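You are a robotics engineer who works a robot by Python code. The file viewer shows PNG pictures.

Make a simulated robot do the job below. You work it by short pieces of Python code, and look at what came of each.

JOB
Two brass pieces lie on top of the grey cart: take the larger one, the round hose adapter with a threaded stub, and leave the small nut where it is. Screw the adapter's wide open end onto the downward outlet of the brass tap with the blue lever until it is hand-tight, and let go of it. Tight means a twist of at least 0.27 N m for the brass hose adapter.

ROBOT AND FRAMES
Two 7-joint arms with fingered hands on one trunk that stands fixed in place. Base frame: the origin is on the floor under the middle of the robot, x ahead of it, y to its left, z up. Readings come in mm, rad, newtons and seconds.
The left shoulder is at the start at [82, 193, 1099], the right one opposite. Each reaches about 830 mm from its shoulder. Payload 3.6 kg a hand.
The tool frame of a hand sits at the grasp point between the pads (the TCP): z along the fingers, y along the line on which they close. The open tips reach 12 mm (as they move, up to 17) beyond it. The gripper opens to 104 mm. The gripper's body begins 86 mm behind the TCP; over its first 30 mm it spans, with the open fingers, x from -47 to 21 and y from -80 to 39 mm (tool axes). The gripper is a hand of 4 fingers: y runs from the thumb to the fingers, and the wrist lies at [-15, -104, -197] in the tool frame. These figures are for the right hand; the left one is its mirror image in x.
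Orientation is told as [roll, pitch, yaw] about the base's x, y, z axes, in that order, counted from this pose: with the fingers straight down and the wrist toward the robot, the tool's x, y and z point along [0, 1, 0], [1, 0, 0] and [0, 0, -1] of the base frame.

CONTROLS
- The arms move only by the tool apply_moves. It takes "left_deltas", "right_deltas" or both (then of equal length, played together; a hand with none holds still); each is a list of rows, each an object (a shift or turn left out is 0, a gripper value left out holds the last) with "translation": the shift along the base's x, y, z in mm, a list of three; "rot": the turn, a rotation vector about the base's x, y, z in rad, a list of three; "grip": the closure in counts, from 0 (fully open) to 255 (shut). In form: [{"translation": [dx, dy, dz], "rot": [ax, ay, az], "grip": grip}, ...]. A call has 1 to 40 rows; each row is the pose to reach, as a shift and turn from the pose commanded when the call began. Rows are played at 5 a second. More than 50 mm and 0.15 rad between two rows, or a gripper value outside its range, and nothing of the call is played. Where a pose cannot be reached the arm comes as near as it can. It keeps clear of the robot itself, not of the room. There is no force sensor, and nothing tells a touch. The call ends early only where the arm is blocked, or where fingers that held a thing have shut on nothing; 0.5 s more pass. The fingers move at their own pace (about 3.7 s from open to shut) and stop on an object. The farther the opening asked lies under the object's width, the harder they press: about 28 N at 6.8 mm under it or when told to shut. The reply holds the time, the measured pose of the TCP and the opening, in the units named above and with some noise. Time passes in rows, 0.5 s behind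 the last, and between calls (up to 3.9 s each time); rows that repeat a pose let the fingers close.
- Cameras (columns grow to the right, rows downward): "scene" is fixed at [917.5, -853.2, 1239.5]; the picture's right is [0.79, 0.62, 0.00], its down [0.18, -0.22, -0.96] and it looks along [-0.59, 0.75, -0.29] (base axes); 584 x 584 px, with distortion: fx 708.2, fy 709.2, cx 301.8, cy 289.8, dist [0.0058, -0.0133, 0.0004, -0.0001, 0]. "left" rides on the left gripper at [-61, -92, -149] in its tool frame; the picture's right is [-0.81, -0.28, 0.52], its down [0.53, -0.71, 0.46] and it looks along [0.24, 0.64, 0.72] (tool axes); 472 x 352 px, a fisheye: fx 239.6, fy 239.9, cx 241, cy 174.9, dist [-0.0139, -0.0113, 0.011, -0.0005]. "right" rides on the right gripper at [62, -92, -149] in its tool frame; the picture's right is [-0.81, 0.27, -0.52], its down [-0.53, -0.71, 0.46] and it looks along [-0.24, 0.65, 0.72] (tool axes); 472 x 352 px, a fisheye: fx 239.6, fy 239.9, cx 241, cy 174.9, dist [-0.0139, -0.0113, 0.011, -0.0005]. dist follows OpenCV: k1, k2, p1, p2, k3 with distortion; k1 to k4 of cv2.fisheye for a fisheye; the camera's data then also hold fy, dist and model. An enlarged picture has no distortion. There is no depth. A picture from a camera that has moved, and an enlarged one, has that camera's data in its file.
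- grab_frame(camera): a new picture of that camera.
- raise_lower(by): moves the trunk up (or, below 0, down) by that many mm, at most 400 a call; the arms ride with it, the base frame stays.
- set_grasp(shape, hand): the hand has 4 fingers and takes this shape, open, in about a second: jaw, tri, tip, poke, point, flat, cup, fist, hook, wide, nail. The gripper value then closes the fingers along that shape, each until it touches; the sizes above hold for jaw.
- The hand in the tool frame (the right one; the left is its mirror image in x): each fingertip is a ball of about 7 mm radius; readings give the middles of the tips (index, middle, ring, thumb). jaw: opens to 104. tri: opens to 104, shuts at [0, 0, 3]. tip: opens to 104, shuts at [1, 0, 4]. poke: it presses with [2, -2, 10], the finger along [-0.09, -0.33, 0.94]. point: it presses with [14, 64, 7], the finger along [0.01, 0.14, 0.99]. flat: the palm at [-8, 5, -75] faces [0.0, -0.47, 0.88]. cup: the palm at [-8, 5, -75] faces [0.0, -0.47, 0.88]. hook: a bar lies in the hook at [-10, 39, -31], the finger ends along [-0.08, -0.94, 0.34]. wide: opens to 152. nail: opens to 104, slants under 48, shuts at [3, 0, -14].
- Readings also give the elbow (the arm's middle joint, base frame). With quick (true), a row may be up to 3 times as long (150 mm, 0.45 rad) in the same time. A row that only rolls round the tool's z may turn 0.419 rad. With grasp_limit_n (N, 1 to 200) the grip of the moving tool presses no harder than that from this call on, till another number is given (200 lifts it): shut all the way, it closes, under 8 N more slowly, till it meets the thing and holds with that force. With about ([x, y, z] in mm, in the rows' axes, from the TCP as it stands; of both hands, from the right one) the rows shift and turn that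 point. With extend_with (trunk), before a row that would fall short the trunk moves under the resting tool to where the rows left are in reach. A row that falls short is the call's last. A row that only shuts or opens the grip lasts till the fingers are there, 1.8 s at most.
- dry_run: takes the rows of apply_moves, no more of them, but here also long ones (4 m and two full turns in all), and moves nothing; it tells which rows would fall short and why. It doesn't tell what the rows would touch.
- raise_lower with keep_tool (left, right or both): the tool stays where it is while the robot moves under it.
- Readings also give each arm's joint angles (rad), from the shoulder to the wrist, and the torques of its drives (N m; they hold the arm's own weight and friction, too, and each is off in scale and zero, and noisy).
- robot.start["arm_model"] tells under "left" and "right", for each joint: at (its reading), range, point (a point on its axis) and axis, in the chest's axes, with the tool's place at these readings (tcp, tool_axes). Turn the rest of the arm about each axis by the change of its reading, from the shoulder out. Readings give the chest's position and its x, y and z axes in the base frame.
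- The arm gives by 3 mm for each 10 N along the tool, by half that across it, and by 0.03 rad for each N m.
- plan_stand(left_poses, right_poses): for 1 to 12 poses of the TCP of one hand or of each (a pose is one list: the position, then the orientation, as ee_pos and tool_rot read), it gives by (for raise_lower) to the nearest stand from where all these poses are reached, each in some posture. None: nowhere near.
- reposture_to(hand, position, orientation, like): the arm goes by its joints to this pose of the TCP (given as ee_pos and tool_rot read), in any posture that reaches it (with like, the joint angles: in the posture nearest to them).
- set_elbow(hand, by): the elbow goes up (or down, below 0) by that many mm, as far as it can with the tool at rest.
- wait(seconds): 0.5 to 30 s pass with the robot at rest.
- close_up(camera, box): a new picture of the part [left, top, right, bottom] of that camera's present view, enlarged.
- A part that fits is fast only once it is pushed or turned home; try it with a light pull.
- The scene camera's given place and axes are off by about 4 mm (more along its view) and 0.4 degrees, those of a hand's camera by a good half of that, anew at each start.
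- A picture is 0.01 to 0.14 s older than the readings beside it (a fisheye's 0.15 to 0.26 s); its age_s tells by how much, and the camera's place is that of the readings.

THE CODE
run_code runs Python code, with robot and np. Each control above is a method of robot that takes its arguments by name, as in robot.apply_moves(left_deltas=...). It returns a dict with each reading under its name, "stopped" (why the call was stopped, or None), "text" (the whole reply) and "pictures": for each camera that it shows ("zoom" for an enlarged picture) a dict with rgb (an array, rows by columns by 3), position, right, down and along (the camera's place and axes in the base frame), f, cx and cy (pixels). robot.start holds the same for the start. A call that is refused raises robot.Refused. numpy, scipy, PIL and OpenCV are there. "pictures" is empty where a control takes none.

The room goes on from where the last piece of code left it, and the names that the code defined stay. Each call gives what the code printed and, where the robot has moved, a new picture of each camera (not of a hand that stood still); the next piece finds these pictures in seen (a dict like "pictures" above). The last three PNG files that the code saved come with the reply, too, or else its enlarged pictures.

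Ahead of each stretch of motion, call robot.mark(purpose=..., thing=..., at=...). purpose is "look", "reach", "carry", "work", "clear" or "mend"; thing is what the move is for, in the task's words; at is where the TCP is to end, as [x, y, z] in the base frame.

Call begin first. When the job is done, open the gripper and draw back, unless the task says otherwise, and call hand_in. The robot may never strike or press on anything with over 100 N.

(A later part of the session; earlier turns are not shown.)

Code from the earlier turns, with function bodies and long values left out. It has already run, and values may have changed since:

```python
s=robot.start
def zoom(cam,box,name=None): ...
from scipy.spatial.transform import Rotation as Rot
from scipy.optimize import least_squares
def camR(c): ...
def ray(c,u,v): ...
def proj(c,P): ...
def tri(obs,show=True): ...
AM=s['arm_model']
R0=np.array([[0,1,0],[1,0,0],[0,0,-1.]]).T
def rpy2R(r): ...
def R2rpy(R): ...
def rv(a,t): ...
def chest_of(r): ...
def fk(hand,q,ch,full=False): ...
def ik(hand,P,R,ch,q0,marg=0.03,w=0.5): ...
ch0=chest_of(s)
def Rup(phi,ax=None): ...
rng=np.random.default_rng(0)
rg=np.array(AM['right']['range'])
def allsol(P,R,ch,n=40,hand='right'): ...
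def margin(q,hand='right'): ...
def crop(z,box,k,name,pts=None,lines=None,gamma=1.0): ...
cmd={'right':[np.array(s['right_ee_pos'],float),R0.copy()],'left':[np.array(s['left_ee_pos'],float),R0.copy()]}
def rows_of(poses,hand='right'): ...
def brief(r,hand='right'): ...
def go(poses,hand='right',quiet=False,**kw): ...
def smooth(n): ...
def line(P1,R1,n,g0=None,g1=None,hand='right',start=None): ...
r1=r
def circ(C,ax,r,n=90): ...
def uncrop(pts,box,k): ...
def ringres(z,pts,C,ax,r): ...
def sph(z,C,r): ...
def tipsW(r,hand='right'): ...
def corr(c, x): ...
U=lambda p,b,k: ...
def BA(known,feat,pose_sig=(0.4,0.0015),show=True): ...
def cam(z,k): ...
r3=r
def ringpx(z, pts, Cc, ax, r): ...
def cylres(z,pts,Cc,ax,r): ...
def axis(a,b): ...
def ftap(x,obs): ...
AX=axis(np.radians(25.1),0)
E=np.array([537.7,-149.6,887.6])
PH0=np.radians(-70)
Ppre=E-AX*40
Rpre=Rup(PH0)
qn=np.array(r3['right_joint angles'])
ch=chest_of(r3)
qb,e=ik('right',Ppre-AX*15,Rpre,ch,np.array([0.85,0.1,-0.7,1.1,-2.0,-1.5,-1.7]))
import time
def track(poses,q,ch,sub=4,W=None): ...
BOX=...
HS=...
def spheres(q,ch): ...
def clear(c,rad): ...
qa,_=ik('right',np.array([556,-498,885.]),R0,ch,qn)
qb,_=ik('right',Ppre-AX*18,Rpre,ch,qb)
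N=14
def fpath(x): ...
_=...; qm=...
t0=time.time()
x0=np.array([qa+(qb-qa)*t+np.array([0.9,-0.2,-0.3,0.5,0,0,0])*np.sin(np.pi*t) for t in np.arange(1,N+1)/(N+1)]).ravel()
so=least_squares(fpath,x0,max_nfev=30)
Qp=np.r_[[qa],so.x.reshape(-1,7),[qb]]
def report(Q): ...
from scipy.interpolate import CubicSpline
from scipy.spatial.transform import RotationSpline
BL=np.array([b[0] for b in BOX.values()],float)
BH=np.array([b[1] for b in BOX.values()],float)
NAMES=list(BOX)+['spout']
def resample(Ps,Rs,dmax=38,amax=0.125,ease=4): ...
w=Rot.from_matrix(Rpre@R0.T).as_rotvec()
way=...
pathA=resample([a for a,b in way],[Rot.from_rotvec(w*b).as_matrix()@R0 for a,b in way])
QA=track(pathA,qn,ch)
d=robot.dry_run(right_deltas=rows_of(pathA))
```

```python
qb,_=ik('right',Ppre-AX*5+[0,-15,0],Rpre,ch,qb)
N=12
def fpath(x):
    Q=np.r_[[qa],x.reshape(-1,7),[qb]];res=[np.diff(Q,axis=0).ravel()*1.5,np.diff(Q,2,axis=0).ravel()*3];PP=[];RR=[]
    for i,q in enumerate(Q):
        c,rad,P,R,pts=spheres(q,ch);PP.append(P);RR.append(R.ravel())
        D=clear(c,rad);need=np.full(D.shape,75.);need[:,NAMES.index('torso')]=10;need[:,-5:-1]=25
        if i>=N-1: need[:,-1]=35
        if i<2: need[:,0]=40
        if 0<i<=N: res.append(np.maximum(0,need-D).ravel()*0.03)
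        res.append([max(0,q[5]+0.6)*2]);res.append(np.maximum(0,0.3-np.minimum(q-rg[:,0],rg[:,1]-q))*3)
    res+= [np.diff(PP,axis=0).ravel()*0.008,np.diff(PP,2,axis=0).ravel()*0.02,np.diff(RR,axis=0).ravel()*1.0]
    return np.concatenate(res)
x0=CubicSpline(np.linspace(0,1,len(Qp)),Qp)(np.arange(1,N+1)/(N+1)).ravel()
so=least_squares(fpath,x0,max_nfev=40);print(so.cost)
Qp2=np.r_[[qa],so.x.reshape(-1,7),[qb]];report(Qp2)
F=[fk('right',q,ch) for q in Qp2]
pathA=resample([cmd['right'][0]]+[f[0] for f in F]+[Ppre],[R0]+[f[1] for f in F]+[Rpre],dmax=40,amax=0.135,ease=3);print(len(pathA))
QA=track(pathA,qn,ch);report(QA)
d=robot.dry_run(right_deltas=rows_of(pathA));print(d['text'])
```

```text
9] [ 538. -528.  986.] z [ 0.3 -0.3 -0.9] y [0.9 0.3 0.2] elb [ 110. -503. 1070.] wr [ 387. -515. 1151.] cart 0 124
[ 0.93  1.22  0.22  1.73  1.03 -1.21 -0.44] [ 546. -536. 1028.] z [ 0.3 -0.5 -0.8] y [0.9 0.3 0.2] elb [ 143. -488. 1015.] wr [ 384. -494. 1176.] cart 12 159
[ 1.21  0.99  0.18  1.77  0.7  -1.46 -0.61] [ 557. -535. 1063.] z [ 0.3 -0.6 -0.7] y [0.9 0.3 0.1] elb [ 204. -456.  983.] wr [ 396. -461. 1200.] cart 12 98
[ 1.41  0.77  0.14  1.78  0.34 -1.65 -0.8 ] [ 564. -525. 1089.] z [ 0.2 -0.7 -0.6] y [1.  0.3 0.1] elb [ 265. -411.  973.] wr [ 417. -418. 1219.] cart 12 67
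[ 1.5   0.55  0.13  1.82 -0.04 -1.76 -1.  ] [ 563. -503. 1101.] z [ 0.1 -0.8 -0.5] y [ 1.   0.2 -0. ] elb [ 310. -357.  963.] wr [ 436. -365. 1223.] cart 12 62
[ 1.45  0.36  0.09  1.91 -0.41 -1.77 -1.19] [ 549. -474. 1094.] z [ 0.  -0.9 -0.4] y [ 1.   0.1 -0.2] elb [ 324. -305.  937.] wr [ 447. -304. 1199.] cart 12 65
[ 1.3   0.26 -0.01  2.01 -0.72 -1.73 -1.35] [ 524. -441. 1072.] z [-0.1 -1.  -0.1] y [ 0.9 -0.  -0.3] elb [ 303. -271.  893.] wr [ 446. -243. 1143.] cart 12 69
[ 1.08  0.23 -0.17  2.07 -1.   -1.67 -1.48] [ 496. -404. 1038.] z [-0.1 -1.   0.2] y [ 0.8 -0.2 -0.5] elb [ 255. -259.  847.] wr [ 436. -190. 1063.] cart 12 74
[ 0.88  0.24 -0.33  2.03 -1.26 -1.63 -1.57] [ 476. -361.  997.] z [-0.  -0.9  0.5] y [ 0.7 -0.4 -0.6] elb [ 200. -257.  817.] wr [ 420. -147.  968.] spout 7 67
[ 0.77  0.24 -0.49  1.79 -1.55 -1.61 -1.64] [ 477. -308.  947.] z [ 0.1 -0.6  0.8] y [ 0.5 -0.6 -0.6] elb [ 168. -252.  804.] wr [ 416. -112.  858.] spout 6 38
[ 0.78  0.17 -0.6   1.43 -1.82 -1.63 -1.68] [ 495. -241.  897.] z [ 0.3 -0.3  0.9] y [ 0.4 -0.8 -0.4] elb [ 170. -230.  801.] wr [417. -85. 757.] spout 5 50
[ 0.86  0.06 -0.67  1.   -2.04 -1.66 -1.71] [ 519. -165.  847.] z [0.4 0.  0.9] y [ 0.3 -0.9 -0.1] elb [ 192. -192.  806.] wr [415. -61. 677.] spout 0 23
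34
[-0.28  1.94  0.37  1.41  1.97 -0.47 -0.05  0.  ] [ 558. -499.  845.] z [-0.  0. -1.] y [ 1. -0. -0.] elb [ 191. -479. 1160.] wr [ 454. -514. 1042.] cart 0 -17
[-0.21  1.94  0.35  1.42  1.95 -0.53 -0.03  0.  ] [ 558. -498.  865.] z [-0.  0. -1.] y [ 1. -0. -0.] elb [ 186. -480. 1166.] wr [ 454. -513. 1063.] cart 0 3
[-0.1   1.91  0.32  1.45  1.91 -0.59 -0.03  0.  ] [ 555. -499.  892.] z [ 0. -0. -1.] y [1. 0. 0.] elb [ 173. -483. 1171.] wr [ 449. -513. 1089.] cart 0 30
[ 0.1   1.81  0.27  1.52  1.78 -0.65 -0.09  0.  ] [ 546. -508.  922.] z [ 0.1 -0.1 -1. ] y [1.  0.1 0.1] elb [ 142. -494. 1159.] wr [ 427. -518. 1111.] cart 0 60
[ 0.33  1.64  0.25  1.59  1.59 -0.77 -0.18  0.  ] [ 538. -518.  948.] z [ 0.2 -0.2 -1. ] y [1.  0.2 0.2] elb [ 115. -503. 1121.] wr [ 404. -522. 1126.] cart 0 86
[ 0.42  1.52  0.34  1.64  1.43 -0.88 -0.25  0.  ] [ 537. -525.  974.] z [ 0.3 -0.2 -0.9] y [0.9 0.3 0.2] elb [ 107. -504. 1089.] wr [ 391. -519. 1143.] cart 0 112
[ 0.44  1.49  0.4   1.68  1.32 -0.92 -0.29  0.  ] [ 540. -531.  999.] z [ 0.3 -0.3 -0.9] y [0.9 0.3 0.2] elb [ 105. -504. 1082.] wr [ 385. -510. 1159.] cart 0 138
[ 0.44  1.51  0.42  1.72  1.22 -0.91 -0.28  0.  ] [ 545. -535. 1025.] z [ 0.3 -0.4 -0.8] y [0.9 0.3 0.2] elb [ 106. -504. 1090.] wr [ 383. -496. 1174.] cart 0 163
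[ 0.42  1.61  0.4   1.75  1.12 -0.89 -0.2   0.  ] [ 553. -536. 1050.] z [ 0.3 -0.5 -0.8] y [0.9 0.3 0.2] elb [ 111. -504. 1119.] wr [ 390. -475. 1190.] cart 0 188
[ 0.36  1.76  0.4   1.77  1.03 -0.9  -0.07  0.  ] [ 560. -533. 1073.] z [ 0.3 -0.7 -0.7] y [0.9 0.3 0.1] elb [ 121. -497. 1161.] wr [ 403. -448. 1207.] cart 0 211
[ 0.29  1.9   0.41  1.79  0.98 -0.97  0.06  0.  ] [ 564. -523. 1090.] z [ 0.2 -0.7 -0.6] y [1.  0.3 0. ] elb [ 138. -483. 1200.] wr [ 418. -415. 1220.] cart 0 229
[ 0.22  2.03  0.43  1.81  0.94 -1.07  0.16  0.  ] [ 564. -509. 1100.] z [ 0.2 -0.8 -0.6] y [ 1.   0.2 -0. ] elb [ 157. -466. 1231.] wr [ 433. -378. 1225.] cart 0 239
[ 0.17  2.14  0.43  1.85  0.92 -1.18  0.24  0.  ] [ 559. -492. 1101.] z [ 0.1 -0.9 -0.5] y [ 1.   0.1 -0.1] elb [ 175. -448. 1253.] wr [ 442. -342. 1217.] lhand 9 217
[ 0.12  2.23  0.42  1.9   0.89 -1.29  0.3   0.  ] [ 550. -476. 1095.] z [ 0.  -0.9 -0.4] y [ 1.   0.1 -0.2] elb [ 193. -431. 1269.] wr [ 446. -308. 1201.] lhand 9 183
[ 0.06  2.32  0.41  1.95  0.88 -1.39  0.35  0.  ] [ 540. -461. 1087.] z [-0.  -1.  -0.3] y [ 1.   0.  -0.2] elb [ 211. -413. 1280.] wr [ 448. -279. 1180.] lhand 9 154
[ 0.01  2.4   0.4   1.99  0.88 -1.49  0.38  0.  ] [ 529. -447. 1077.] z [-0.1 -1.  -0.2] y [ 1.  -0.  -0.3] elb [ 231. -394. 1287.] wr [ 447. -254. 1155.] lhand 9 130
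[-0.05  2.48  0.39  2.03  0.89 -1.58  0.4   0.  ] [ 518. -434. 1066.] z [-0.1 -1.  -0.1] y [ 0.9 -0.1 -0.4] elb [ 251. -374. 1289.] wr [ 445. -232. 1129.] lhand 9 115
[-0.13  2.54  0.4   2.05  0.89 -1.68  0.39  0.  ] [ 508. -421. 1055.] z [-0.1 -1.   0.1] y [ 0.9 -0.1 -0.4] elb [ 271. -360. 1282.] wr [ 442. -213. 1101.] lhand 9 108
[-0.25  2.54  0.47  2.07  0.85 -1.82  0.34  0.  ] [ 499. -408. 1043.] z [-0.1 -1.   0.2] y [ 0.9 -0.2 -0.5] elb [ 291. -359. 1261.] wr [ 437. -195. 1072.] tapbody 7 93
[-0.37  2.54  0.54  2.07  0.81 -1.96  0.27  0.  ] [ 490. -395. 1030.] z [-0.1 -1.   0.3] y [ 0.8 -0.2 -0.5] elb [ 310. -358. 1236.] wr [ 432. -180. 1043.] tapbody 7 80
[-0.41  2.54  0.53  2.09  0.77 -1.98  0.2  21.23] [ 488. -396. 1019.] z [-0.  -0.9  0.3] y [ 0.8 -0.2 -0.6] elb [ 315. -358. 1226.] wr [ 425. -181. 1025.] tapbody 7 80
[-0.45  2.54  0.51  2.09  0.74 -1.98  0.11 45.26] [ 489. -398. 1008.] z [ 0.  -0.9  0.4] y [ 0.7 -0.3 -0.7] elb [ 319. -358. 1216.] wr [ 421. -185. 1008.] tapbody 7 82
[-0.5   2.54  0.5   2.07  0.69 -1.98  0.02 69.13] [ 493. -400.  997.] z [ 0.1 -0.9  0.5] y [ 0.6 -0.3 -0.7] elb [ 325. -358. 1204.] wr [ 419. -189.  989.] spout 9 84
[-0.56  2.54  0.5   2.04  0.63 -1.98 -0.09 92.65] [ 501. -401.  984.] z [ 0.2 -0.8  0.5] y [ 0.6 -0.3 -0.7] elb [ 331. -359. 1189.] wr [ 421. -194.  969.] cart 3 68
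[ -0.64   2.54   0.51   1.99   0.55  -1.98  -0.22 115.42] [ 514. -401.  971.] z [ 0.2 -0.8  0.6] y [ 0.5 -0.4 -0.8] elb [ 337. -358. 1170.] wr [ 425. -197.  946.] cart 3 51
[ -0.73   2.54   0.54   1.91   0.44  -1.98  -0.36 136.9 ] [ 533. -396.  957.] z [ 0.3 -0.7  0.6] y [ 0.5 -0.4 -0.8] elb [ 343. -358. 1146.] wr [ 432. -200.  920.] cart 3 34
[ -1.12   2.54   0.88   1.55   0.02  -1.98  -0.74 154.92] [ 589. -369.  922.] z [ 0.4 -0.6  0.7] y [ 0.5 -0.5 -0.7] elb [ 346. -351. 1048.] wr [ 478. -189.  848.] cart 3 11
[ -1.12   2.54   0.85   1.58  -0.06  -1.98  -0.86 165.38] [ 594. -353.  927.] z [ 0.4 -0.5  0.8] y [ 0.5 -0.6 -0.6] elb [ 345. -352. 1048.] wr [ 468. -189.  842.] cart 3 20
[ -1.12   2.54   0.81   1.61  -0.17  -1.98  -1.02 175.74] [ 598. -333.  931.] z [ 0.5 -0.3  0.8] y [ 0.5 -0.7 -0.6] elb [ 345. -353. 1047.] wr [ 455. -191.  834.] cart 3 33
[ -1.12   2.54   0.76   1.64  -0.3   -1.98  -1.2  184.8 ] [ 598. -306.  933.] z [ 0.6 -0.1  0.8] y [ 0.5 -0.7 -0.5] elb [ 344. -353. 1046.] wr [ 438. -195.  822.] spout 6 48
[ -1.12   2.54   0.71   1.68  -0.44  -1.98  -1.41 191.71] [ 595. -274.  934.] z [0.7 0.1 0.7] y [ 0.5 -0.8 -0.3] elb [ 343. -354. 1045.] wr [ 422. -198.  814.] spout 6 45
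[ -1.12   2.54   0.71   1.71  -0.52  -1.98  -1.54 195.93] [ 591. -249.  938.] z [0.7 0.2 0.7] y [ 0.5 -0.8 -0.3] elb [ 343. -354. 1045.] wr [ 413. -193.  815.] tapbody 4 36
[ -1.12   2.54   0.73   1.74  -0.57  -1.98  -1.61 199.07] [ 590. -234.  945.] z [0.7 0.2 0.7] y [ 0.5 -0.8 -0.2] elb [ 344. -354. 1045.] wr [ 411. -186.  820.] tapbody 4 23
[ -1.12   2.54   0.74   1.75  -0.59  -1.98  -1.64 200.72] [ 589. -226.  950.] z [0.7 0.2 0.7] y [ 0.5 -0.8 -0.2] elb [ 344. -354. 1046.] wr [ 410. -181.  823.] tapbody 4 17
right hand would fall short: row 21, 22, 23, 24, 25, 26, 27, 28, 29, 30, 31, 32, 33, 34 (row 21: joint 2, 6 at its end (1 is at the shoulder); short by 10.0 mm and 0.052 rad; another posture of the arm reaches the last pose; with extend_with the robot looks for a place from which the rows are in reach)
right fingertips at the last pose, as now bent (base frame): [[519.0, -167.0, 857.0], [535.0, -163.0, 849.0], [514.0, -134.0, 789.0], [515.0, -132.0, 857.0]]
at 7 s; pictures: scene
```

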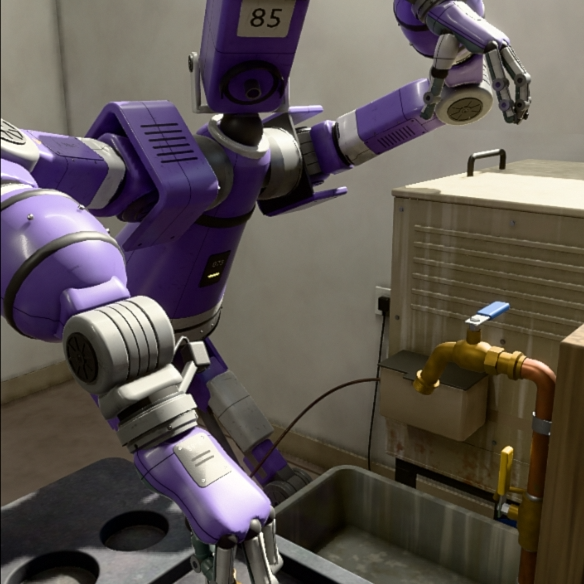

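```python
def nullv(q):
    p,r,pts,axs=fk('right',q,ch,True);J=np.r_[np.cross(axs,p-pts).T/300,axs.T]
    n=np.linalg.svd(J)[2][-1];return n*np.sign(np.linalg.det(np.r_[J,[n]]))
Pend=Ppre-AX*5+[0,-15,0]
from scipy.sparse import lil_matrix
def plan(Q0,wn=20,nfev=60):
    N=len(Q0)-1
    def parts(x):
        Q=np.r_[[qa],x.reshape(-1,7)];PP=[];RR=[];out=[]
        for i,q in enumerate(Q):
            c,rad,P,R,pts=spheres(q,ch);PP.append(P);RR.append(R)
            if i==0: continue
            D=clear(c,rad);need=np.full(D.shape,70.);need[:,NAMES.index('torso')]=20;need[:,-5:-1]=25
            if i>=N-1: need[:,-1]=35 if i<N else 0
            if i<2: need[:,0]=40
            r=[np.maximum(0,need-D).max(1)*0.04,[max(0,q[5]+0.6)*3],np.maximum(0,0.25-np.minimum(q-rg[:,0],rg[:,1]-q))*6,
               (q-Q[i-1])*1.5,(P-PP[i-1])*0.008,(R-RR[i-1]).ravel()*1.5,[wn*nullv((q+Q[i-1])/2)@(q-Q[i-1])]]
            if i>1: r+=[(q-2*Q[i-1]+Q[i-2])*3,(P-2*PP[i-1]+PP[i-2])*0.02]
            if i==N: r+=[(P-Pend)*1.0,Rot.from_matrix(R@Rpre.T).as_rotvec()*200]
            out.append(np.concatenate(r))
        return out
    x0=Q0[1:].ravel();ps=parts(x0);Sp=lil_matrix((sum(map(len,ps)),len(x0)));k=0
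    for i,p in enumerate(ps): Sp[k:k+len(p),max(0,i-2)*7:(i+1)*7]=1;k+=len(p)
    from scipy.optimize._numdiff import approx_derivative
    f=lambda x:np.concatenate(parts(x))
    so=least_squares(f,x0,jac=lambda x:approx_derivative(f,x,method='2-point',sparsity=Sp).toarray(),max_nfev=nfev)
    return np.r_[[qa],so.x.reshape(-1,7)],so.cost
t0=time.time()
Q0=CubicSpline(np.linspace(0,1,len(Qp2)),Qp2)(np.linspace(0,1,19))
Qp3,cst=plan(Q0,8);Qp3,cst=plan(Qp3,60);print(cst,time.time()-t0)
report(Qp3)
F=[fk('right',q,ch) for q in Qp3]
pathA=resample([cmd['right'][0]]+[f[0] for f in F]+[Ppre],[R0]+[f[1] for f in F]+[Rpre],dmax=40,amax=0.135,ease=3);print(len(pathA))
QA=track(pathA,qn,ch);report(QA[::2])
```

```text
10.451615566736923 24.09881830215454
[-0.14  1.93  0.33  1.44  1.93 -0.58 -0.03] [ 556. -498.  885.] z [-0. -0. -1.] y [ 1. -0.  0.] elb [ 178. -481. 1171.] wr [ 452. -513. 1082.] cart 0 23
[ 0.15  1.87  0.22  1.56  1.63 -0.59 -0.1 ] [ 560. -518.  941.] z [ 0.1 -0.3 -1. ] y [1.  0.2 0.1] elb [ 146. -489. 1176.] wr [ 431. -502. 1124.] cart 0 80
[ 0.43  1.76  0.12  1.66  1.34 -0.6  -0.22] [ 567. -533.  997.] z [ 0.3 -0.5 -0.8] y [0.9 0.4 0.2] elb [ 118. -498. 1155.] wr [ 407. -495. 1149.] cart 0 136
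[ 0.71  1.61  0.02  1.73  1.06 -0.59 -0.36] [ 583. -541. 1052.] z [ 0.5 -0.6 -0.6] y [0.8 0.5 0.2] elb [ 108. -504. 1115.] wr [ 394. -488. 1158.] cart 0 190
[ 0.95  1.43 -0.07  1.75  0.77 -0.57 -0.49] [ 606. -540. 1105.] z [ 0.7 -0.7 -0.3] y [0.8 0.6 0.2] elb [ 125. -501. 1068.] wr [ 399. -477. 1158.] cart 11 200
[ 1.15  1.22 -0.13  1.72  0.46 -0.56 -0.58] [ 632. -531. 1156.] z [ 0.7 -0.7 -0.1] y [0.7 0.6 0.3] elb [ 165. -484. 1024.] wr [ 421. -457. 1155.] cart 12 153
[ 1.3   1.   -0.15  1.68  0.12 -0.56 -0.64] [ 654. -515. 1201.] z [ 0.6 -0.8  0.1] y [0.7 0.6 0.3] elb [ 218. -452.  990.] wr [ 454. -425. 1156.] cart 12 98
[ 1.42  0.77 -0.16  1.64 -0.23 -0.61 -0.67] [ 667. -490. 1236.] z [ 0.5 -0.8  0.3] y [0.8 0.5 0.3] elb [ 270. -407.  972.] wr [ 487. -380. 1161.] cart 12 66
[ 1.49  0.58 -0.17  1.64 -0.57 -0.75 -0.67] [ 664. -460. 1252.] z [ 0.3 -0.9  0.3] y [0.8 0.4 0.3] elb [ 308. -358.  962.] wr [ 510. -322. 1167.] cart 12 60
[ 1.49  0.44 -0.22  1.68 -0.85 -0.95 -0.67] [ 641. -425. 1244.] z [ 0.1 -0.9  0.3] y [0.9 0.2 0.4] elb [ 324. -319.  949.] wr [ 516. -260. 1158.] cart 12 66
[ 1.43  0.35 -0.29  1.77 -1.06 -1.16 -0.73] [ 602. -390. 1216.] z [-0.  -0.9  0.3] y [0.9 0.1 0.3] elb [ 322. -292.  926.] wr [ 505. -206. 1134.] cart 12 68
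[ 1.32  0.3  -0.35  1.88 -1.23 -1.34 -0.86] [ 554. -360. 1175.] z [-0.2 -0.9  0.3] y [ 1.  -0.1  0.2] elb [ 305. -274.  897.] wr [ 482. -163. 1098.] cart 12 68
[ 1.17  0.28 -0.42  1.99 -1.37 -1.48 -1.01] [ 506. -337. 1127.] z [-0.2 -0.9  0.4] y [ 1.  -0.2  0.1] elb [ 273. -267.  864.] wr [ 450. -134. 1050.] cart 12 65
[ 0.99  0.32 -0.5   2.04 -1.52 -1.57 -1.15] [ 464. -319. 1076.] z [-0.2 -0.8  0.6] y [ 0.9 -0.3 -0.1] elb [ 226. -276.  834.] wr [ 418. -121.  985.] tapbody 6 65
[ 0.82  0.36 -0.57  1.99 -1.65 -1.62 -1.29] [ 440. -303. 1023.] z [-0.2 -0.6  0.8] y [ 0.8 -0.5 -0.2] elb [ 179. -288.  818.] wr [ 395. -117.  907.] spout 6 68
[ 0.73  0.38 -0.63  1.84 -1.77 -1.66 -1.41] [ 434. -282.  971.] z [-0.  -0.4  0.9] y [ 0.7 -0.7 -0.3] elb [ 151. -292.  811.] wr [ 381. -118.  829.] spout 6 67
[ 0.73  0.33 -0.69  1.6  -1.86 -1.69 -1.52] [ 449. -252.  923.] z [ 0.1 -0.3  1. ] y [ 0.6 -0.8 -0.3] elb [ 150. -277.  805.] wr [ 383. -110.  763.] spout 5 66
[ 0.79  0.22 -0.73  1.32 -1.92 -1.7  -1.63] [ 481. -211.  883.] z [ 0.3 -0.1  1. ] y [ 0.4 -0.9 -0.2] elb [ 170. -242.  803.] wr [398. -88. 714.] spout 2 53
[ 0.89  0.09 -0.76  1.01 -1.96 -1.7  -1.73] [ 519. -165.  847.] z [0.4 0.  0.9] y [ 0.3 -0.9 -0.1] elb [ 198. -201.  809.] wr [415. -62. 677.] spout 0 23
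41
[-0.28  1.94  0.36  1.41  1.96 -0.47 -0.05  0.  ] [ 557. -499.  846.] z [-0.  0. -1.] y [ 1. -0. -0.] elb [ 190. -480. 1160.] wr [ 453. -514. 1043.] cart 0 -16
[-0.11  1.92  0.33  1.44  1.91 -0.59 -0.03  0.  ] [ 556. -499.  893.] z [ 0. -0. -1.] y [1. 0. 0.] elb [ 175. -482. 1173.] wr [ 451. -512. 1090.] cart 0 31
[ 0.1   1.88  0.24  1.54  1.68 -0.6  -0.09  0.  ] [ 559. -514.  934.] z [ 0.1 -0.2 -1. ] y [1.  0.2 0.1] elb [ 152. -487. 1177.] wr [ 435. -504. 1120.] cart 0 72
[ 0.32  1.8   0.15  1.63  1.44 -0.59 -0.17  0.  ] [ 564. -528.  975.] z [ 0.3 -0.4 -0.9] y [0.9 0.3 0.1] elb [ 127. -495. 1165.] wr [ 415. -497. 1139.] cart 0 113
[ 0.54  1.7   0.08  1.69  1.23 -0.6  -0.27  0.  ] [ 573. -537. 1020.] z [ 0.4 -0.5 -0.7] y [0.9 0.4 0.2] elb [ 111. -501. 1142.] wr [ 400. -492. 1155.] cart 0 158
[ 0.74  1.61 -0.02  1.73  1.   -0.56 -0.36  0.  ] [ 588. -541. 1064.] z [ 0.6 -0.6 -0.5] y [0.8 0.6 0.2] elb [ 108. -504. 1114.] wr [ 393. -486. 1159.] cart 8 201
[ 0.44  1.66  0.23  1.74  0.54 -0.41 -0.05  0.  ] [ 609. -540. 1111.] z [ 0.7 -0.7 -0.3] y [0.7 0.6 0.2] elb [ 114. -502. 1131.] wr [ 401. -475. 1158.] cart 8 203
[ 0.04  1.75  0.56  1.72 -0.13 -0.47  0.5   0.  ] [ 635. -530. 1162.] z [ 0.7 -0.7 -0. ] y [0.7 0.6 0.3] elb [ 139. -496. 1149.] wr [ 425. -454. 1155.] cart 8 210
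[-0.16  1.94  0.68  1.67 -0.39 -0.77  0.7   0.  ] [ 660. -507. 1214.] z [ 0.6 -0.8  0.2] y [0.7 0.6 0.3] elb [ 184. -476. 1181.] wr [ 465. -412. 1157.] cart 8 227
[-0.26  2.18  0.72  1.63 -0.24 -1.17  0.59  0.  ] [ 666. -467. 1250.] z [ 0.3 -0.9  0.3] y [0.8 0.4 0.3] elb [ 239. -436. 1216.] wr [ 506. -335. 1166.] tapbody 9 190
[-0.33  2.36  0.77  1.7  -0.05 -1.61  0.43  0.  ] [ 633. -417. 1239.] z [ 0.1 -0.9  0.3] y [0.9 0.2 0.3] elb [ 278. -397. 1231.] wr [ 514. -248. 1154.] lhand 9 125
[-0.31  2.54  0.67  1.82  0.21 -1.98  0.44  2.12] [ 580. -376. 1198.] z [-0.1 -0.9  0.3] y [ 1.  -0.   0.3] elb [ 302. -355. 1251.] wr [ 495. -185. 1119.] lhand 9 75
[-0.22  2.54  0.55  1.98  0.39 -1.98  0.42 67.61] [ 547. -386. 1165.] z [-0.1 -0.9  0.3] y [ 1.  -0.1  0.1] elb [ 286. -357. 1269.] wr [ 458. -189. 1108.] lhand 9 84
[ -0.18   2.54   0.43   2.14   0.5   -1.98   0.36 117.17] [ 513. -397. 1126.] z [-0.  -0.9  0.4] y [ 1.  -0.1 -0.2] elb [ 279. -360. 1274.] wr [ 421. -197. 1082.] lhand 9 106
[ -0.24   2.54   0.36   2.18   0.49  -1.98   0.22 155.03] [ 501. -405. 1089.] z [ 0.  -0.9  0.5] y [ 0.9 -0.2 -0.4] elb [ 289. -362. 1261.] wr [ 405. -208. 1044.] tapbody 7 111
[ -0.37   2.54   0.33   2.14   0.41  -1.98   0.02 186.39] [ 511. -409. 1052.] z [ 0.2 -0.8  0.6] y [ 0.8 -0.3 -0.6] elb [ 309. -362. 1231.] wr [ 405. -219.  999.] tapbody 7 104
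[ -0.67   2.54   0.42   1.9    0.2   -1.98  -0.29 211.86] [ 554. -397.  998.] z [ 0.3 -0.6  0.7] y [ 0.7 -0.4 -0.6] elb [ 338. -360. 1160.] wr [ 432. -227.  920.] cart 5 66
[ -1.12   2.12   0.88   2.03  -0.82  -1.98  -1.21 192.63] [ 511. -344. 1012.] z [ 0.4 -0.1  0.9] y [ 0.7 -0.6 -0.4] elb [ 260. -446. 1059.] wr [ 363. -250.  873.] cart 10 58
[ -1.12   2.39   0.8    1.8   -0.64  -1.98  -1.34 202.41] [ 570. -290.  971.] z [0.5 0.  0.8] y [ 0.6 -0.7 -0.4] elb [ 318. -391. 1050.] wr [ 407. -216.  837.] spout 6 56
[ -1.12   2.54   0.71   1.71  -0.53  -1.98  -1.53 196.64] [ 591. -248.  939.] z [0.7 0.2 0.7] y [ 0.5 -0.8 -0.3] elb [ 343. -354. 1045.] wr [ 414. -193.  815.] tapbody 4 35
[ -1.12   2.54   0.74   1.75  -0.59  -1.98  -1.64 200.72] [ 589. -226.  950.] z [0.7 0.2 0.7] y [ 0.5 -0.8 -0.2] elb [ 344. -354. 1046.] wr [ 410. -181.  823.] tapbody 4 17
at 7 s; pictures: none, as the robot has not moved
```

```python
m=AM['right'];mP=np.array(m['point']);mA=np.array(m['axis']);mA/=np.linalg.norm(mA,axis=1)[:,None];mAt=np.array(m['at'])
mK=np.array([[[0,-a[2],a[1]],[a[2],0,-a[0]],[-a[1],a[0],0]] for a in mA]);mK2=mK@mK
u_,_,v_=np.linalg.svd(np.array(m['tool_axes']).T);mT=u_@v_
def bfk(Q,ch):
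    B=len(Q);u_,_,v_=np.linalg.svd(ch[1]);R=np.tile(u_@v_,(B,1,1));t=np.tile(ch[0],(B,1));pts=np.empty((B,7,3));axs=np.empty((B,7,3))
    for i in range(7):
        pts[:,i]=R@mP[i]+t;axs[:,i]=R@mA[i];d=Q[:,i]-mAt[i]
        R=R@(np.eye(3)+np.sin(d)[:,None,None]*mK[i]+(1-np.cos(d))[:,None,None]*mK2[i]);t=pts[:,i]-R@mP[i]
    return R@np.array(m['tcp'])+t,R@mT,pts,axs
def vee(M): return 0.5*np.stack([M[:,2,1]-M[:,1,2],M[:,0,2]-M[:,2,0],M[:,1,0]-M[:,0,1]],1)
RAD=np.r_[HS[:,3],55,65,65,65]
NEED=np.full(len(NAMES),65.);NEED[NAMES.index('torso')]=15;NEED[-5:-1]=25
Ws=np.array([[1,1,1,1,1,1,1],[.7,.7,.7,1,1,1,1],[1,1,1,1,.7,.7,.7]])
def bcost(X,n=60,ret=False):
    B=len(X);K=X.shape[1]//7
    Qv=np.concatenate([np.tile(qa,(B,1,1)),X.reshape(B,K,7),np.tile(qb,(B,1,1))],1)
    Qr=CubicSpline(np.linspace(0,1,K+2),Qv,axis=1,bc_type='natural')(np.arange(1,n+1)/n)
    q=np.tile(qa,(B*3,1));W=np.repeat(Ws,B,0);cost=np.zeros(B*3);P,R,pts,axs=bfk(q,ch);out=[]
    for k in range(n):
        Pd,Rd,_,_=bfk(Qr[:,k],ch);out.append((Pd[0],Rd[0]));Pd=np.tile(Pd,(3,1));Rd=np.tile(Rd,(3,1,1))
        e=np.c_[(Pd-P)/300,vee(Rd@R.transpose(0,2,1))]
        J=np.concatenate([np.cross(axs,P[:,None]-pts)/300,axs],2).transpose(0,2,1);JW=J*W[:,None]
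        dq=(JW.transpose(0,2,1)@np.linalg.solve(JW@J.transpose(0,2,1)+1e-4*np.eye(6),e[...,None]))[...,0];q=q+dq
        P,R,pts,axs=bfk(q,ch)
        c=np.concatenate([HS[:,:3]@R.transpose(0,2,1)+P[:,None],np.stack([pts[:,5]*(1-a)+pts[:,3]*a for a in (0,.34,.67,1)],1)],1)
        d=np.maximum(BL-c[:,:,None],c[:,:,None]-BH);D=np.linalg.norm(np.maximum(d,0),axis=3)+np.minimum(d.max(3),0)
        tt=np.clip((c-E)@AX,12,60);ds=np.linalg.norm(c-E-tt[...,None]*AX,axis=2)-16
        D=np.concatenate([D,ds[...,None]],2)-RAD[:,None]
        need=NEED.copy();need[0]=min(65,20+k*8);need[-1]=min(60,20+(n-1-k)*5)
        cost+=n*((e[:,:3]**2).sum(1)*1.5+(e[:,3:]**2).sum(1)+0.3*(dq**2).sum(1))
        cost+=0.01*(np.maximum(0,need-D).max((1,2)))**2+100*(np.maximum(0,0.2-np.minimum(q-rg[:,0],rg[:,1]-q))**2).sum(1)
    cost+=5*((q-qb)**2).sum(1)
    if ret: return out,q,cost
    return cost.reshape(3,B).max(0)
def cma(x0,sig,iters,lam=64,tmax=50):
    n=len(x0);mu=lam//2;w=np.log(mu+.5)-np.log(np.arange(1,mu+1));w/=w.sum();me=1/(w@w)
    cs=(me+2)/(n+me+5);cc=(4+me/n)/(n+4+2*me/n);c1=2/((n+1.3)**2+me);cm=min(1-c1,2*(me-2+1/me)/((n+2)**2+me));ds=1+cs
    Cv=np.eye(n);ps=np.zeros(n);pc=np.zeros(n);x=x0.copy();best=(1e18,x);t0=time.time()
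    for it in range(iters):
        ev,Bv=np.linalg.eigh(Cv);z=rng.standard_normal((lam,n));y=(z*np.sqrt(ev))@Bv.T;f=bcost(x+sig*y);o=np.argsort(f)[:mu]
        if f[o[0]]<best[0]: best=(f[o[0]],x+sig*y[o[0]])
        yw=w@y[o];x=x+sig*yw;ps=(1-cs)*ps+np.sqrt(cs*(2-cs)*me)*(Bv@(w@z[o]));pc=(1-cc)*pc+np.sqrt(cc*(2-cc)*me)*yw
        Cv=(1-c1-cm)*Cv+c1*np.outer(pc,pc)+cm*(y[o].T*w)@y[o];sig*=np.exp(cs/ds*(np.linalg.norm(ps)/np.sqrt(n)-1))
        if time.time()-t0>tmax: break
    print(it,sig,best[0]);return best[1]
x0=CubicSpline(np.linspace(0,1,len(Qp3)),Qp3)(np.arange(1,5)/5).ravel()
xb=cma(x0,0.15,200)
out,qf,cs_=bcost(xb[None],ret=True);print(qf,cs_)
```

```text
199 0.025378621754510996 37.780224141139534
[[ 0.901  0.108 -0.802  1.009 -1.921 -1.722 -1.744]
 [ 0.906  0.113 -0.815  1.009 -1.909 -1.729 -1.746]
 [ 0.894  0.101 -0.782  1.009 -1.939 -1.712 -1.74 ]] [37.577 37.78  37.764]
at 7 s; pictures: none, as the robot has not moved
```

```python
pathA=resample([cmd['right'][0],fk('right',qa,ch)[0]]+[f[0] for f in out[2::3]]+[Ppre],[R0,R0]+[f[1] for f in out[2::3]]+[Rpre],dmax=44,amax=0.14,ease=2);print(len(pathA))
QA=track(pathA,qn,ch);report(QA)
print(max(np.linalg.norm(a[0]-b[0]) for a,b in zip(pathA,pathA[1:])),max(Rot.from_matrix(a[1]@b[1].T).magnitude() for a,b in zip(pathA,pathA[1:])))
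d=robot.dry_run(right_deltas=rows_of(pathA[:40]));print(d['text'])
```

```text
34
[-0.26  1.94  0.36  1.41  1.96 -0.49 -0.05  0.  ] [ 557. -499.  852.] z [-0.  0. -1.] y [ 1. -0. -0.] elb [ 188. -480. 1162.] wr [ 453. -514. 1049.] cart 0 -10
[-0.15  1.93  0.34  1.43  1.93 -0.57 -0.02  0.  ] [ 556. -498.  880.] z [-0.  0. -1.] y [ 1. -0. -0.] elb [ 180. -481. 1170.] wr [ 452. -513. 1078.] cart 0 18
[-0.06  1.89  0.32  1.47  1.87 -0.6  -0.09  0.  ] [ 555. -499.  900.] z [ 0.  -0.1 -1. ] y [1.  0.1 0. ] elb [ 167. -485. 1170.] wr [ 445. -512. 1094.] cart 0 38
[ 0.    1.84  0.31  1.52  1.79 -0.58 -0.2   0.  ] [ 554. -502.  905.] z [ 0.1 -0.1 -1. ] y [1.  0.2 0.1] elb [ 153. -491. 1161.] wr [ 434. -510. 1094.] cart 0 43
[ 0.08  1.79  0.29  1.57  1.71 -0.58 -0.29  0.  ] [ 554. -502.  916.] z [ 0.2 -0.2 -1. ] y [0.9 0.3 0.1] elb [ 141. -495. 1152.] wr [ 425. -507. 1098.] cart 0 54
[ 0.15  1.73  0.28  1.62  1.63 -0.59 -0.37  0.  ] [ 555. -501.  927.] z [ 0.2 -0.3 -0.9] y [0.9 0.4 0.1] elb [ 130. -499. 1141.] wr [ 417. -502. 1102.] cart 0 65
[ 0.22  1.66  0.28  1.67  1.53 -0.6  -0.45  0.  ] [ 556. -499.  935.] z [ 0.3 -0.3 -0.9] y [0.9 0.5 0.1] elb [ 120. -502. 1124.] wr [ 408. -496. 1102.] cart 0 73
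[ 0.27  1.58  0.29  1.72  1.42 -0.62 -0.54  0.  ] [ 558. -496.  942.] z [ 0.4 -0.4 -0.8] y [0.8 0.6 0.1] elb [ 111. -504. 1103.] wr [ 400. -489. 1100.] cart 0 80
[ 0.28  1.5   0.33  1.78  1.31 -0.64 -0.62  0.  ] [ 560. -491.  947.] z [ 0.5 -0.4 -0.8] y [0.8 0.6 0.1] elb [ 104. -504. 1081.] wr [ 392. -480. 1095.] cart 0 86
[ 0.27  1.44  0.37  1.84  1.2  -0.63 -0.69  0.  ] [ 561. -484.  952.] z [ 0.6 -0.5 -0.7] y [0.7 0.7 0.1] elb [  97. -503. 1062.] wr [ 384. -470. 1087.] cart 0 90
[ 0.25  1.38  0.39  1.9   1.07 -0.61 -0.72  0.  ] [ 562. -476.  955.] z [ 0.6 -0.5 -0.6] y [0.7 0.7 0.1] elb [  91. -501. 1045.] wr [ 376. -457. 1077.] cart 0 94
[ 0.25  1.33  0.39  1.97  0.9  -0.6  -0.73  0.  ] [ 563. -468.  959.] z [ 0.7 -0.6 -0.5] y [0.6 0.8 0. ] elb [  86. -498. 1030.] wr [ 368. -441. 1066.] cart 0 98
[ 0.27  1.27  0.36  2.04  0.7  -0.61 -0.72  0.  ] [ 562. -458.  963.] z [ 0.7 -0.6 -0.4] y [ 0.6  0.8 -0. ] elb [  83. -493. 1013.] wr [ 360. -423. 1053.] cart 8 92
[ 0.31  1.21  0.3   2.1   0.5  -0.65 -0.72  0.  ] [ 560. -447.  966.] z [ 0.7 -0.6 -0.2] y [ 0.6  0.8 -0.1] elb [  82. -487.  993.] wr [ 354. -402. 1041.] cart 8 82
[ 0.36  1.15  0.23  2.17  0.31 -0.72 -0.73  0.  ] [ 556. -435.  970.] z [ 0.7 -0.7 -0.1] y [ 0.6  0.7 -0.2] elb [  83. -480.  975.] wr [ 349. -378. 1030.] cart 8 74
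[ 0.42  1.1   0.14  2.22  0.13 -0.8  -0.76  0.  ] [ 552. -421.  972.] z [ 0.7 -0.7 -0. ] y [ 0.7  0.7 -0.3] elb [  88. -472.  958.] wr [ 345. -352. 1018.] cart 8 68
[ 0.47  1.05  0.03  2.27 -0.04 -0.89 -0.82  0.  ] [ 547. -405.  974.] z [ 0.7 -0.7  0.1] y [ 0.7  0.6 -0.3] elb [  95. -463.  943.] wr [ 341. -325. 1006.] cart 8 65
[ 0.52  1.   -0.08  2.31 -0.21 -0.97 -0.88  0.  ] [ 541. -388.  975.] z [ 0.7 -0.7  0.2] y [ 0.7  0.6 -0.4] elb [ 101. -453.  927.] wr [ 337. -299.  992.] cart 8 64
[ 0.54  0.94 -0.18  2.33 -0.37 -1.04 -0.96  0.  ] [ 533. -372.  973.] z [ 0.6 -0.7  0.3] y [ 0.7  0.5 -0.5] elb [ 104. -442.  911.] wr [ 332. -275.  975.] cart 8 64
[ 0.55  0.89 -0.27  2.33 -0.54 -1.09 -1.03  0.  ] [ 525. -357.  968.] z [ 0.6 -0.7  0.4] y [ 0.8  0.4 -0.5] elb [ 105. -430.  896.] wr [ 327. -253.  955.] cart 10 63
[ 0.55  0.84 -0.36  2.31 -0.71 -1.13 -1.1   0.  ] [ 515. -344.  959.] z [ 0.6 -0.6  0.5] y [ 0.8  0.3 -0.6] elb [ 103. -419.  884.] wr [ 322. -235.  933.] cart 10 63
[ 0.54  0.8  -0.44  2.28 -0.87 -1.16 -1.16  0.  ] [ 507. -331.  948.] z [ 0.6 -0.6  0.6] y [ 0.8  0.2 -0.6] elb [ 100. -408.  873.] wr [ 317. -220.  908.] cart 10 66
[ 0.53  0.76 -0.51  2.22 -1.02 -1.19 -1.22  0.  ] [ 499. -320.  935.] z [ 0.6 -0.5  0.6] y [ 0.8  0.  -0.6] elb [  98. -398.  863.] wr [ 314. -206.  883.] cart 11 69
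[ 0.54  0.72 -0.57  2.16 -1.15 -1.22 -1.27  0.  ] [ 493. -310.  922.] z [ 0.5 -0.5  0.7] y [ 0.8 -0.1 -0.6] elb [  97. -387.  854.] wr [ 313. -194.  857.] cart 11 73
[ 0.55  0.68 -0.62  2.07 -1.27 -1.26 -1.32  0.  ] [ 488. -300.  910.] z [ 0.5 -0.4  0.7] y [ 0.8 -0.2 -0.6] elb [  98. -375.  845.] wr [ 315. -183.  831.] cart 11 77
[ 0.57  0.63 -0.67  1.98 -1.38 -1.31 -1.37  0.  ] [ 486. -290.  898.] z [ 0.5 -0.4  0.8] y [ 0.7 -0.3 -0.6] elb [ 103. -361.  836.] wr [ 320. -172.  806.] cart 11 82
[ 0.6   0.57 -0.7   1.87 -1.48 -1.36 -1.42  0.  ] [ 486. -280.  888.] z [ 0.5 -0.3  0.8] y [ 0.7 -0.4 -0.6] elb [ 110. -345.  827.] wr [ 329. -161.  782.] cart 3 85
[ 0.64  0.51 -0.72  1.75 -1.58 -1.41 -1.47  0.  ] [ 488. -269.  879.] z [ 0.4 -0.3  0.9] y [ 0.7 -0.6 -0.5] elb [ 121. -327.  819.] wr [ 342. -149.  760.] spout 5 87
[ 0.68  0.44 -0.74  1.61 -1.66 -1.47 -1.52  0.  ] [ 492. -257.  871.] z [ 0.4 -0.2  0.9] y [ 0.6 -0.7 -0.4] elb [ 135. -306.  812.] wr [ 358. -136.  739.] tubN 9 80
[ 0.74  0.36 -0.76  1.47 -1.73 -1.53 -1.57  0.  ] [ 498. -240.  864.] z [ 0.4 -0.2  0.9] y [ 0.5 -0.8 -0.4] elb [ 151. -284.  808.] wr [ 374. -121.  721.] spout 2 67
[ 0.79  0.28 -0.77  1.31 -1.81 -1.6  -1.63  0.  ] [ 505. -219.  857.] z [ 0.4 -0.1  0.9] y [ 0.5 -0.8 -0.3] elb [ 169. -258.  806.] wr [ 391. -103.  703.] spout 2 49
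[ 0.86  0.17 -0.79  1.1  -1.88 -1.69 -1.7   0.  ] [ 514. -189.  847.] z [ 0.4 -0.   0.9] y [ 0.3 -0.9 -0.2] elb [ 191. -225.  808.] wr [408. -82. 682.] spout 0 35
[ 0.9   0.11 -0.8   1.   -1.92 -1.72 -1.74  0.  ] [ 519. -163.  847.] z [0.4 0.  0.9] y [ 0.3 -0.9 -0.1] elb [ 202. -204.  811.] wr [416. -60. 678.] spout 0 22
[ 0.92  0.08 -0.81  0.99 -1.93 -1.73 -1.76  0.  ] [ 521. -150.  851.] z [0.4 0.  0.9] y [ 0.3 -0.9 -0.1] elb [ 206. -195.  812.] wr [418. -46. 682.] spout 0 16
32.806194877607034 0.17193973347835065
right hand would fall short: row 30, 31, 32, 33, 34 (row 30: the arm would meet the robot's body; short by 1.0 mm and 0.506 rad; another posture of the arm reaches the last pose; with extend_with the robot looks for a place from which the rows are in reach)
right fingertips at the last pose, as now bent (base frame): [[519.0, -167.0, 857.0], [535.0, -163.0, 849.0], [514.0, -134.0, 789.0], [515.0, -132.0, 857.0]]
at 7 s; pictures: scene
```

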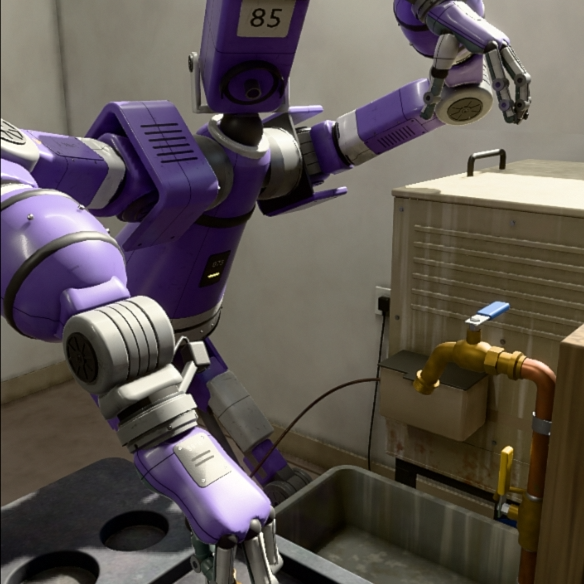

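```python
print([np.round(r['rot'],2) for r in rows_of(pathA)[27:31]])
def rows_of(poses,hand='right'):
    P0,Rc=cmd[hand];rows=[];prev=np.zeros(3)
    for p in poses:
        w=Rot.from_matrix(p[1]@Rc.T).as_rotvec();a=np.linalg.norm(w)
        if a>1e-6:
            w2=w/a*(a-2*np.pi)
            if np.linalg.norm(w2-prev)<np.linalg.norm(w-prev): w=w2
        prev=w
        r={'translation':[float(x) for x in p[0]-P0],'rot':[float(x) for x in w]}
        if len(p)>2 and p[2] is not None: r['grip']=int(round(p[2]))
        rows.append(r)
    return rows
def resample(Ps,Rs,dmax=38,amax=0.125,ease=3,sm=6):
    from scipy.spatial.transform import Slerp
    from scipy.ndimage import gaussian_filter1d as gf
    def param(Ps,Rr): return np.r_[0,np.cumsum(1e-6+np.maximum(np.linalg.norm(np.diff(Ps,axis=0),axis=1)/dmax,(Rr[1:]*Rr[:-1].inv()).magnitude()/amax))]
    Ps=np.array(Ps);Rr=Rot.from_matrix(np.array(Rs));u=param(Ps,Rr)
    t=np.clip(np.arange(-3,u[-1]+3,0.1),0,u[-1]);Pd=np.stack([np.interp(t,u,Ps[:,i]) for i in range(3)],1);Rd=Slerp(u,Rr)(t).as_matrix()
    Pd=gf(Pd,sm,axis=0,mode='nearest');Rd=Rot.from_matrix(gf(Rd,sm,axis=0,mode='nearest'));u=param(Pd,Rd)
    n=int(np.ceil(u[-1]))+ease
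    v=np.minimum(1,np.minimum((np.arange(n)+1)/(ease+1),(n-np.arange(n))/(ease+1)));t=np.cumsum(v)/v.sum()*u[-1];t[-1]=u[-1]
    return list(zip(np.stack([np.interp(t,u,Pd[:,i]) for i in range(3)],1),Slerp(u,Rd)(t).as_matrix()))
pathA=resample([cmd['right'][0],fk('right',qa,ch)[0]]+[f[0] for f in out]+[Ppre],[R0,R0]+[f[1] for f in out]+[Rpre],dmax=30,amax=0.143,ease=2);print(len(pathA))
print(max(np.linalg.norm(a[0]-b[0]) for a,b in zip(pathA,pathA[1:])),max(Rot.from_matrix(a[1]@b[1].T).magnitude() for a,b in zip(pathA,pathA[1:])))
QA=track(pathA,qn,ch);report(QA[[0,1,2,3,4,10,15,20,25,30,-3,-2,-1]])
d=robot.dry_run(right_deltas=rows_of(pathA[:40]));print(d['text'])
ext=pathA[1::2]+[(Ppre,Rpre)]+[(E-AX*9,Rup(np.radians(a))) for a in range(-70,111,15)]
d=robot.dry_run(right_deltas=rows_of(ext));print(d['text'])
report(track(ext[-13:],QA[-1,:7],ch))
```

```text
[array([-2.77,  0.99,  0.79]), array([-2.79,  1.18,  0.74]), array([ 2.71, -1.34, -0.68]), array([ 2.58, -1.46, -0.62])]
34
29.76565197145315 0.14200527796046772
[-0.28  1.94  0.37  1.41  1.96 -0.47 -0.06  0.  ] [ 557. -499.  845.] z [ 0. -0. -1.] y [1. 0. 0.] elb [ 190. -480. 1159.] wr [ 453. -514. 1042.] cart 0 -17
[-0.2   1.93  0.35  1.42  1.94 -0.52 -0.04  0.  ] [ 557. -499.  865.] z [ 0. -0. -1.] y [1. 0. 0.] elb [ 183. -481. 1165.] wr [ 452. -514. 1062.] cart 0 3
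[-0.09  1.89  0.32  1.47  1.88 -0.57 -0.09  0.  ] [ 555. -500.  892.] z [ 0.  -0.1 -1. ] y [1.  0.1 0. ] elb [ 169. -485. 1168.] wr [ 445. -512. 1086.] cart 0 30
[-0.01  1.85  0.31  1.52  1.8  -0.58 -0.18  0.  ] [ 554. -501.  904.] z [ 0.1 -0.1 -1. ] y [1.  0.2 0.1] elb [ 155. -490. 1162.] wr [ 435. -510. 1094.] cart 0 42
[ 0.07  1.79  0.29  1.56  1.72 -0.58 -0.27  0.  ] [ 554. -502.  915.] z [ 0.2 -0.2 -1. ] y [1.  0.3 0.1] elb [ 142. -495. 1154.] wr [ 426. -506. 1099.] cart 0 53
[ 0.25  1.38  0.39  1.9   1.06 -0.62 -0.71  0.  ] [ 562. -476.  955.] z [ 0.6 -0.5 -0.6] y [0.7 0.7 0.1] elb [  91. -501. 1046.] wr [ 376. -456. 1077.] cart 0 94
[ 0.42  1.1   0.12  2.23  0.11 -0.81 -0.76  0.  ] [ 552. -419.  972.] z [ 0.7 -0.7 -0. ] y [ 0.7  0.7 -0.3] elb [  89. -472.  959.] wr [ 344. -349. 1017.] cart 8 68
[ 0.55  0.84 -0.38  2.31 -0.74 -1.14 -1.11  0.  ] [ 514. -341.  957.] z [ 0.6 -0.6  0.5] y [ 0.8  0.3 -0.6] elb [ 103. -418.  883.] wr [ 321. -232.  928.] cart 10 63
[ 0.58  0.61 -0.68  1.95 -1.41 -1.33 -1.38  0.  ] [ 486. -287.  896.] z [ 0.5 -0.3  0.8] y [ 0.7 -0.4 -0.6] elb [ 106. -357.  834.] wr [ 323. -168.  800.] cart 11 82
[ 0.82  0.24 -0.79  1.25 -1.83 -1.63 -1.66  0.  ] [ 508. -207.  854.] z [ 0.4 -0.1  0.9] y [ 0.4 -0.9 -0.3] elb [ 177. -247.  806.] wr [397. -94. 697.] spout 2 41
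[ 0.88  0.15 -0.8   1.09 -1.89 -1.7  -1.72  0.  ] [ 515. -179.  850.] z [ 0.4 -0.   0.9] y [ 0.3 -0.9 -0.2] elb [ 194. -219.  808.] wr [410. -72. 684.] spout 0 27
[ 0.91  0.1  -0.81  1.01 -1.91 -1.72 -1.75  0.  ] [ 519. -159.  850.] z [ 0.4 -0.   0.9] y [ 0.3 -0.9 -0.2] elb [ 203. -203.  811.] wr [416. -55. 681.] spout 0 19
[ 0.92  0.08 -0.82  0.99 -1.92 -1.73 -1.76  0.  ] [ 521. -150.  851.] z [0.4 0.  0.9] y [ 0.3 -0.9 -0.1] elb [ 206. -196.  812.] wr [418. -46. 682.] spout 0 16
every row is in reach
right fingertips at the last pose, as now bent (base frame): [[519.0, -167.0, 857.0], [535.0, -163.0, 849.0], [514.0, -134.0, 789.0], [515.0, -132.0, 857.0]]
every row is in reach
right fingertips at the last pose, as now bent (base frame): [[538.0, -132.0, 882.0], [522.0, -136.0, 890.0], [489.0, -165.0, 834.0], [541.0, -167.0, 879.0]]
[ 0.94  0.1  -0.81  1.09 -1.91 -1.68 -1.84  0.  ] [ 534. -150.  879.] z [0.4 0.  0.9] y [ 0.3 -0.9 -0.1] elb [ 211. -204.  815.] wr [431. -46. 710.] spout 0 -15
[ 0.88  0.19 -0.85  1.27 -1.85 -1.54 -1.72  0.  ] [ 534. -150.  879.] z [0.4 0.  0.9] y [ 0.5 -0.8 -0.2] elb [ 194. -230.  810.] wr [407. -56. 721.] spout 0 -15
[ 0.84  0.29 -0.89  1.42 -1.78 -1.41 -1.57  0.  ] [ 534. -150.  879.] z [0.4 0.  0.9] y [ 0.7 -0.6 -0.3] elb [ 181. -259.  810.] wr [387. -71. 731.] spout 0 -15
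[ 0.83  0.39 -0.93  1.53 -1.74 -1.29 -1.39  0.  ] [ 534. -150.  879.] z [0.4 0.  0.9] y [ 0.8 -0.4 -0.4] elb [ 173. -289.  816.] wr [370. -92. 738.] spout 0 -15
[ 0.83  0.5  -0.98  1.61 -1.72 -1.18 -1.17  0.  ] [ 534. -150.  879.] z [0.4 0.  0.9] y [ 0.9 -0.2 -0.4] elb [ 170. -319.  827.] wr [ 360. -117.  743.] spout 0 -15
[ 0.86  0.6  -1.04  1.65 -1.75 -1.1  -0.89  0.  ] [ 534. -150.  879.] z [0.4 0.  0.9] y [ 0.9  0.1 -0.4] elb [ 172. -347.  842.] wr [ 355. -144.  746.] spout 0 -15
[ 0.91  0.68 -1.11  1.65 -1.83 -1.05 -0.57  0.  ] [ 534. -150.  879.] z [0.4 0.  0.9] y [ 0.9  0.3 -0.4] elb [ 179. -369.  860.] wr [ 357. -171.  745.] spout 0 -15
[ 0.99  0.75 -1.2   1.61 -1.95 -1.06 -0.22  0.  ] [ 534. -150.  879.] z [0.4 0.  0.9] y [ 0.7  0.6 -0.3] elb [ 190. -384.  877.] wr [ 365. -197.  741.] spout 0 -15
[ 1.07  0.77 -1.29  1.54 -2.09 -1.12  0.14  0.  ] [ 534. -150.  879.] z [0.4 0.  0.9] y [ 0.6  0.8 -0.3] elb [ 204. -390.  890.] wr [ 379. -220.  734.] spout 0 -15
[ 1.15  0.77 -1.38  1.43 -2.22 -1.24  0.48  0.  ] [ 534. -150.  879.] z [0.4 0.  0.9] y [ 0.4  0.9 -0.2] elb [ 220. -388.  898.] wr [ 398. -238.  725.] spout 0 -15
[ 1.22  0.72 -1.45  1.28 -2.32 -1.4   0.79  0.  ] [ 534. -150.  879.] z [0.4 0.  0.9] y [ 0.2  1.  -0.1] elb [ 238. -376.  900.] wr [ 420. -250.  715.] spout 0 -15
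[ 1.28  0.64 -1.5   1.1  -2.39 -1.6   1.07  0.  ] [ 534. -150.  879.] z [ 0.4 -0.   0.9] y [-0.1  1.   0. ] elb [ 256. -356.  897.] wr [ 445. -255.  703.] spout 0 -15
[ 1.31  0.53 -1.52  0.89 -2.41 -1.81  1.35  0.  ] [ 534. -150.  879.] z [ 0.4 -0.   0.9] y [-0.3  0.9  0.1] elb [ 273. -326.  891.] wr [ 470. -253.  692.] spout 0 -15
at 7 s; pictures: scene
```

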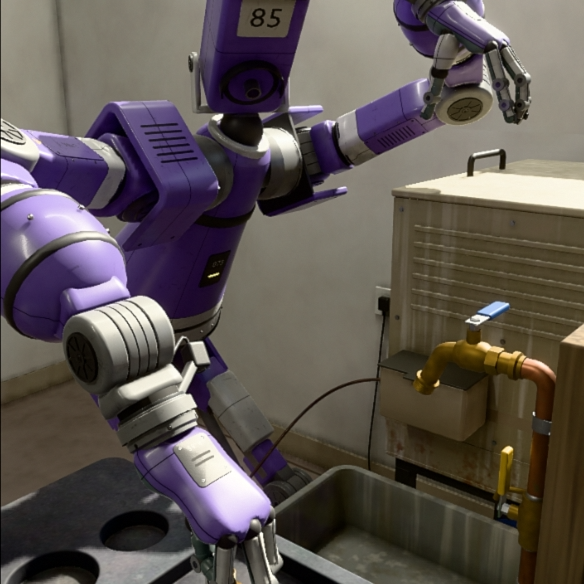

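```python
robot.mark(purpose='carry',thing='brass hose adapter',at=[float(x) for x in Ppre])
r=go(pathA);r4=r
def zoom_at(camn,P,half,name=None):
    c=robot.grab_frame(camera=camn)['pictures'][camn];u,v=proj(cam(c,camn[0]),P)[0]
    H,W=c['rgb'].shape[:2];u=int(np.clip(u,half,W-half));v=int(np.clip(v,half,H-half))
    return zoom(camn,[u-half,v-half,u+half,v+half],name)
zs4=zoom_at('scene',E-AX*15,48);zr4=zoom_at('right',E-AX*25,45);zl4=zoom_at('left',E-AX*15,30)
```

```text
time: 8.8
left_ee_pos: [494.4, 14.7, 1196.3]
left_tool_rot: [0.0, 0.0, 0.002]
left_opening: 103.7
left_shape: jaw
left_fingertips: [[-6.2, 57.8, 3.6], [11.1, 58.7, 4.2], [27.7, 60.2, -0.2], [0.1, -58.9, 2.1]]
left_joint angles: [2.525, 0.305, -1.047, 1.609, 1.314, -2.011, 1.18]
left_joint torques: [14.09, 0.34, 4.9, -1.98, -0.65, 0.15, 0.03]
left_elbow: [358.0, 262.2, 1228.4]
right_ee_pos: [554.9, -501.8, 923.7]
right_tool_rot: [-0.328, -0.123, 0.381]
right_opening: 0.2
right_shape: tri
right_fingertips: [[9.0, 6.2, 3.7], [-9.1, 5.8, 4.7], [-25.6, -6.7, -55.5], [0.1, -6.7, 2.8]]
right_joint angles: [0.164, 1.756, 0.244, 1.609, 1.656, -0.571, -0.34]
right_joint torques: [6.75, 16.51, 8.57, -2.42, 0.11, 0.88, 0.09]
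right_elbow: [134.9, -498.2, 1146.2]
right joints allow a turn about the tool's z of: [0.0, -2.269]
trunk travel left (down, up): [-330.0, 206.0]
chest position: [65.2, -0.4, 1109.5]
chest axes: [[0.8414, 0.0, -0.5403], [0.0, 1.0, 0.0], [0.5403, 0.0, 0.8414]]
stopped in row 6 (right hand): the held thing left the tool; the commanded pose is now the measured one
t 8.8 stop stopped in row 6 (right hand): the held thing left the tool; the commanded pose is now the measured one pos [554.9, -501.8, 923.7] rot [-0.328, -0.123, 0.381] open 0.2
  q [0.164, 1.756, 0.244, 1.609, 1.656, -0.571, -0.34] tau [6.75, 16.51, 8.57, -2.42, 0.11, 0.88, 0.09] elb [134.9, -498.2, 1146.2] chest [65.2, -0.4, 1109.5]
  tips [[9.0, 6.2, 3.7], [-9.1, 5.8, 4.7], [-25.6, -6.7, -55.5], [0.1, -6.7, 2.8]]
  err(tool) [ -2.   -2.7 -88.7] [-0.183 -0.3   -0.357]
at 9 s; pictures: scene, right, 049_zoom.png, 051_zoom.png, 053_zoom.png
```

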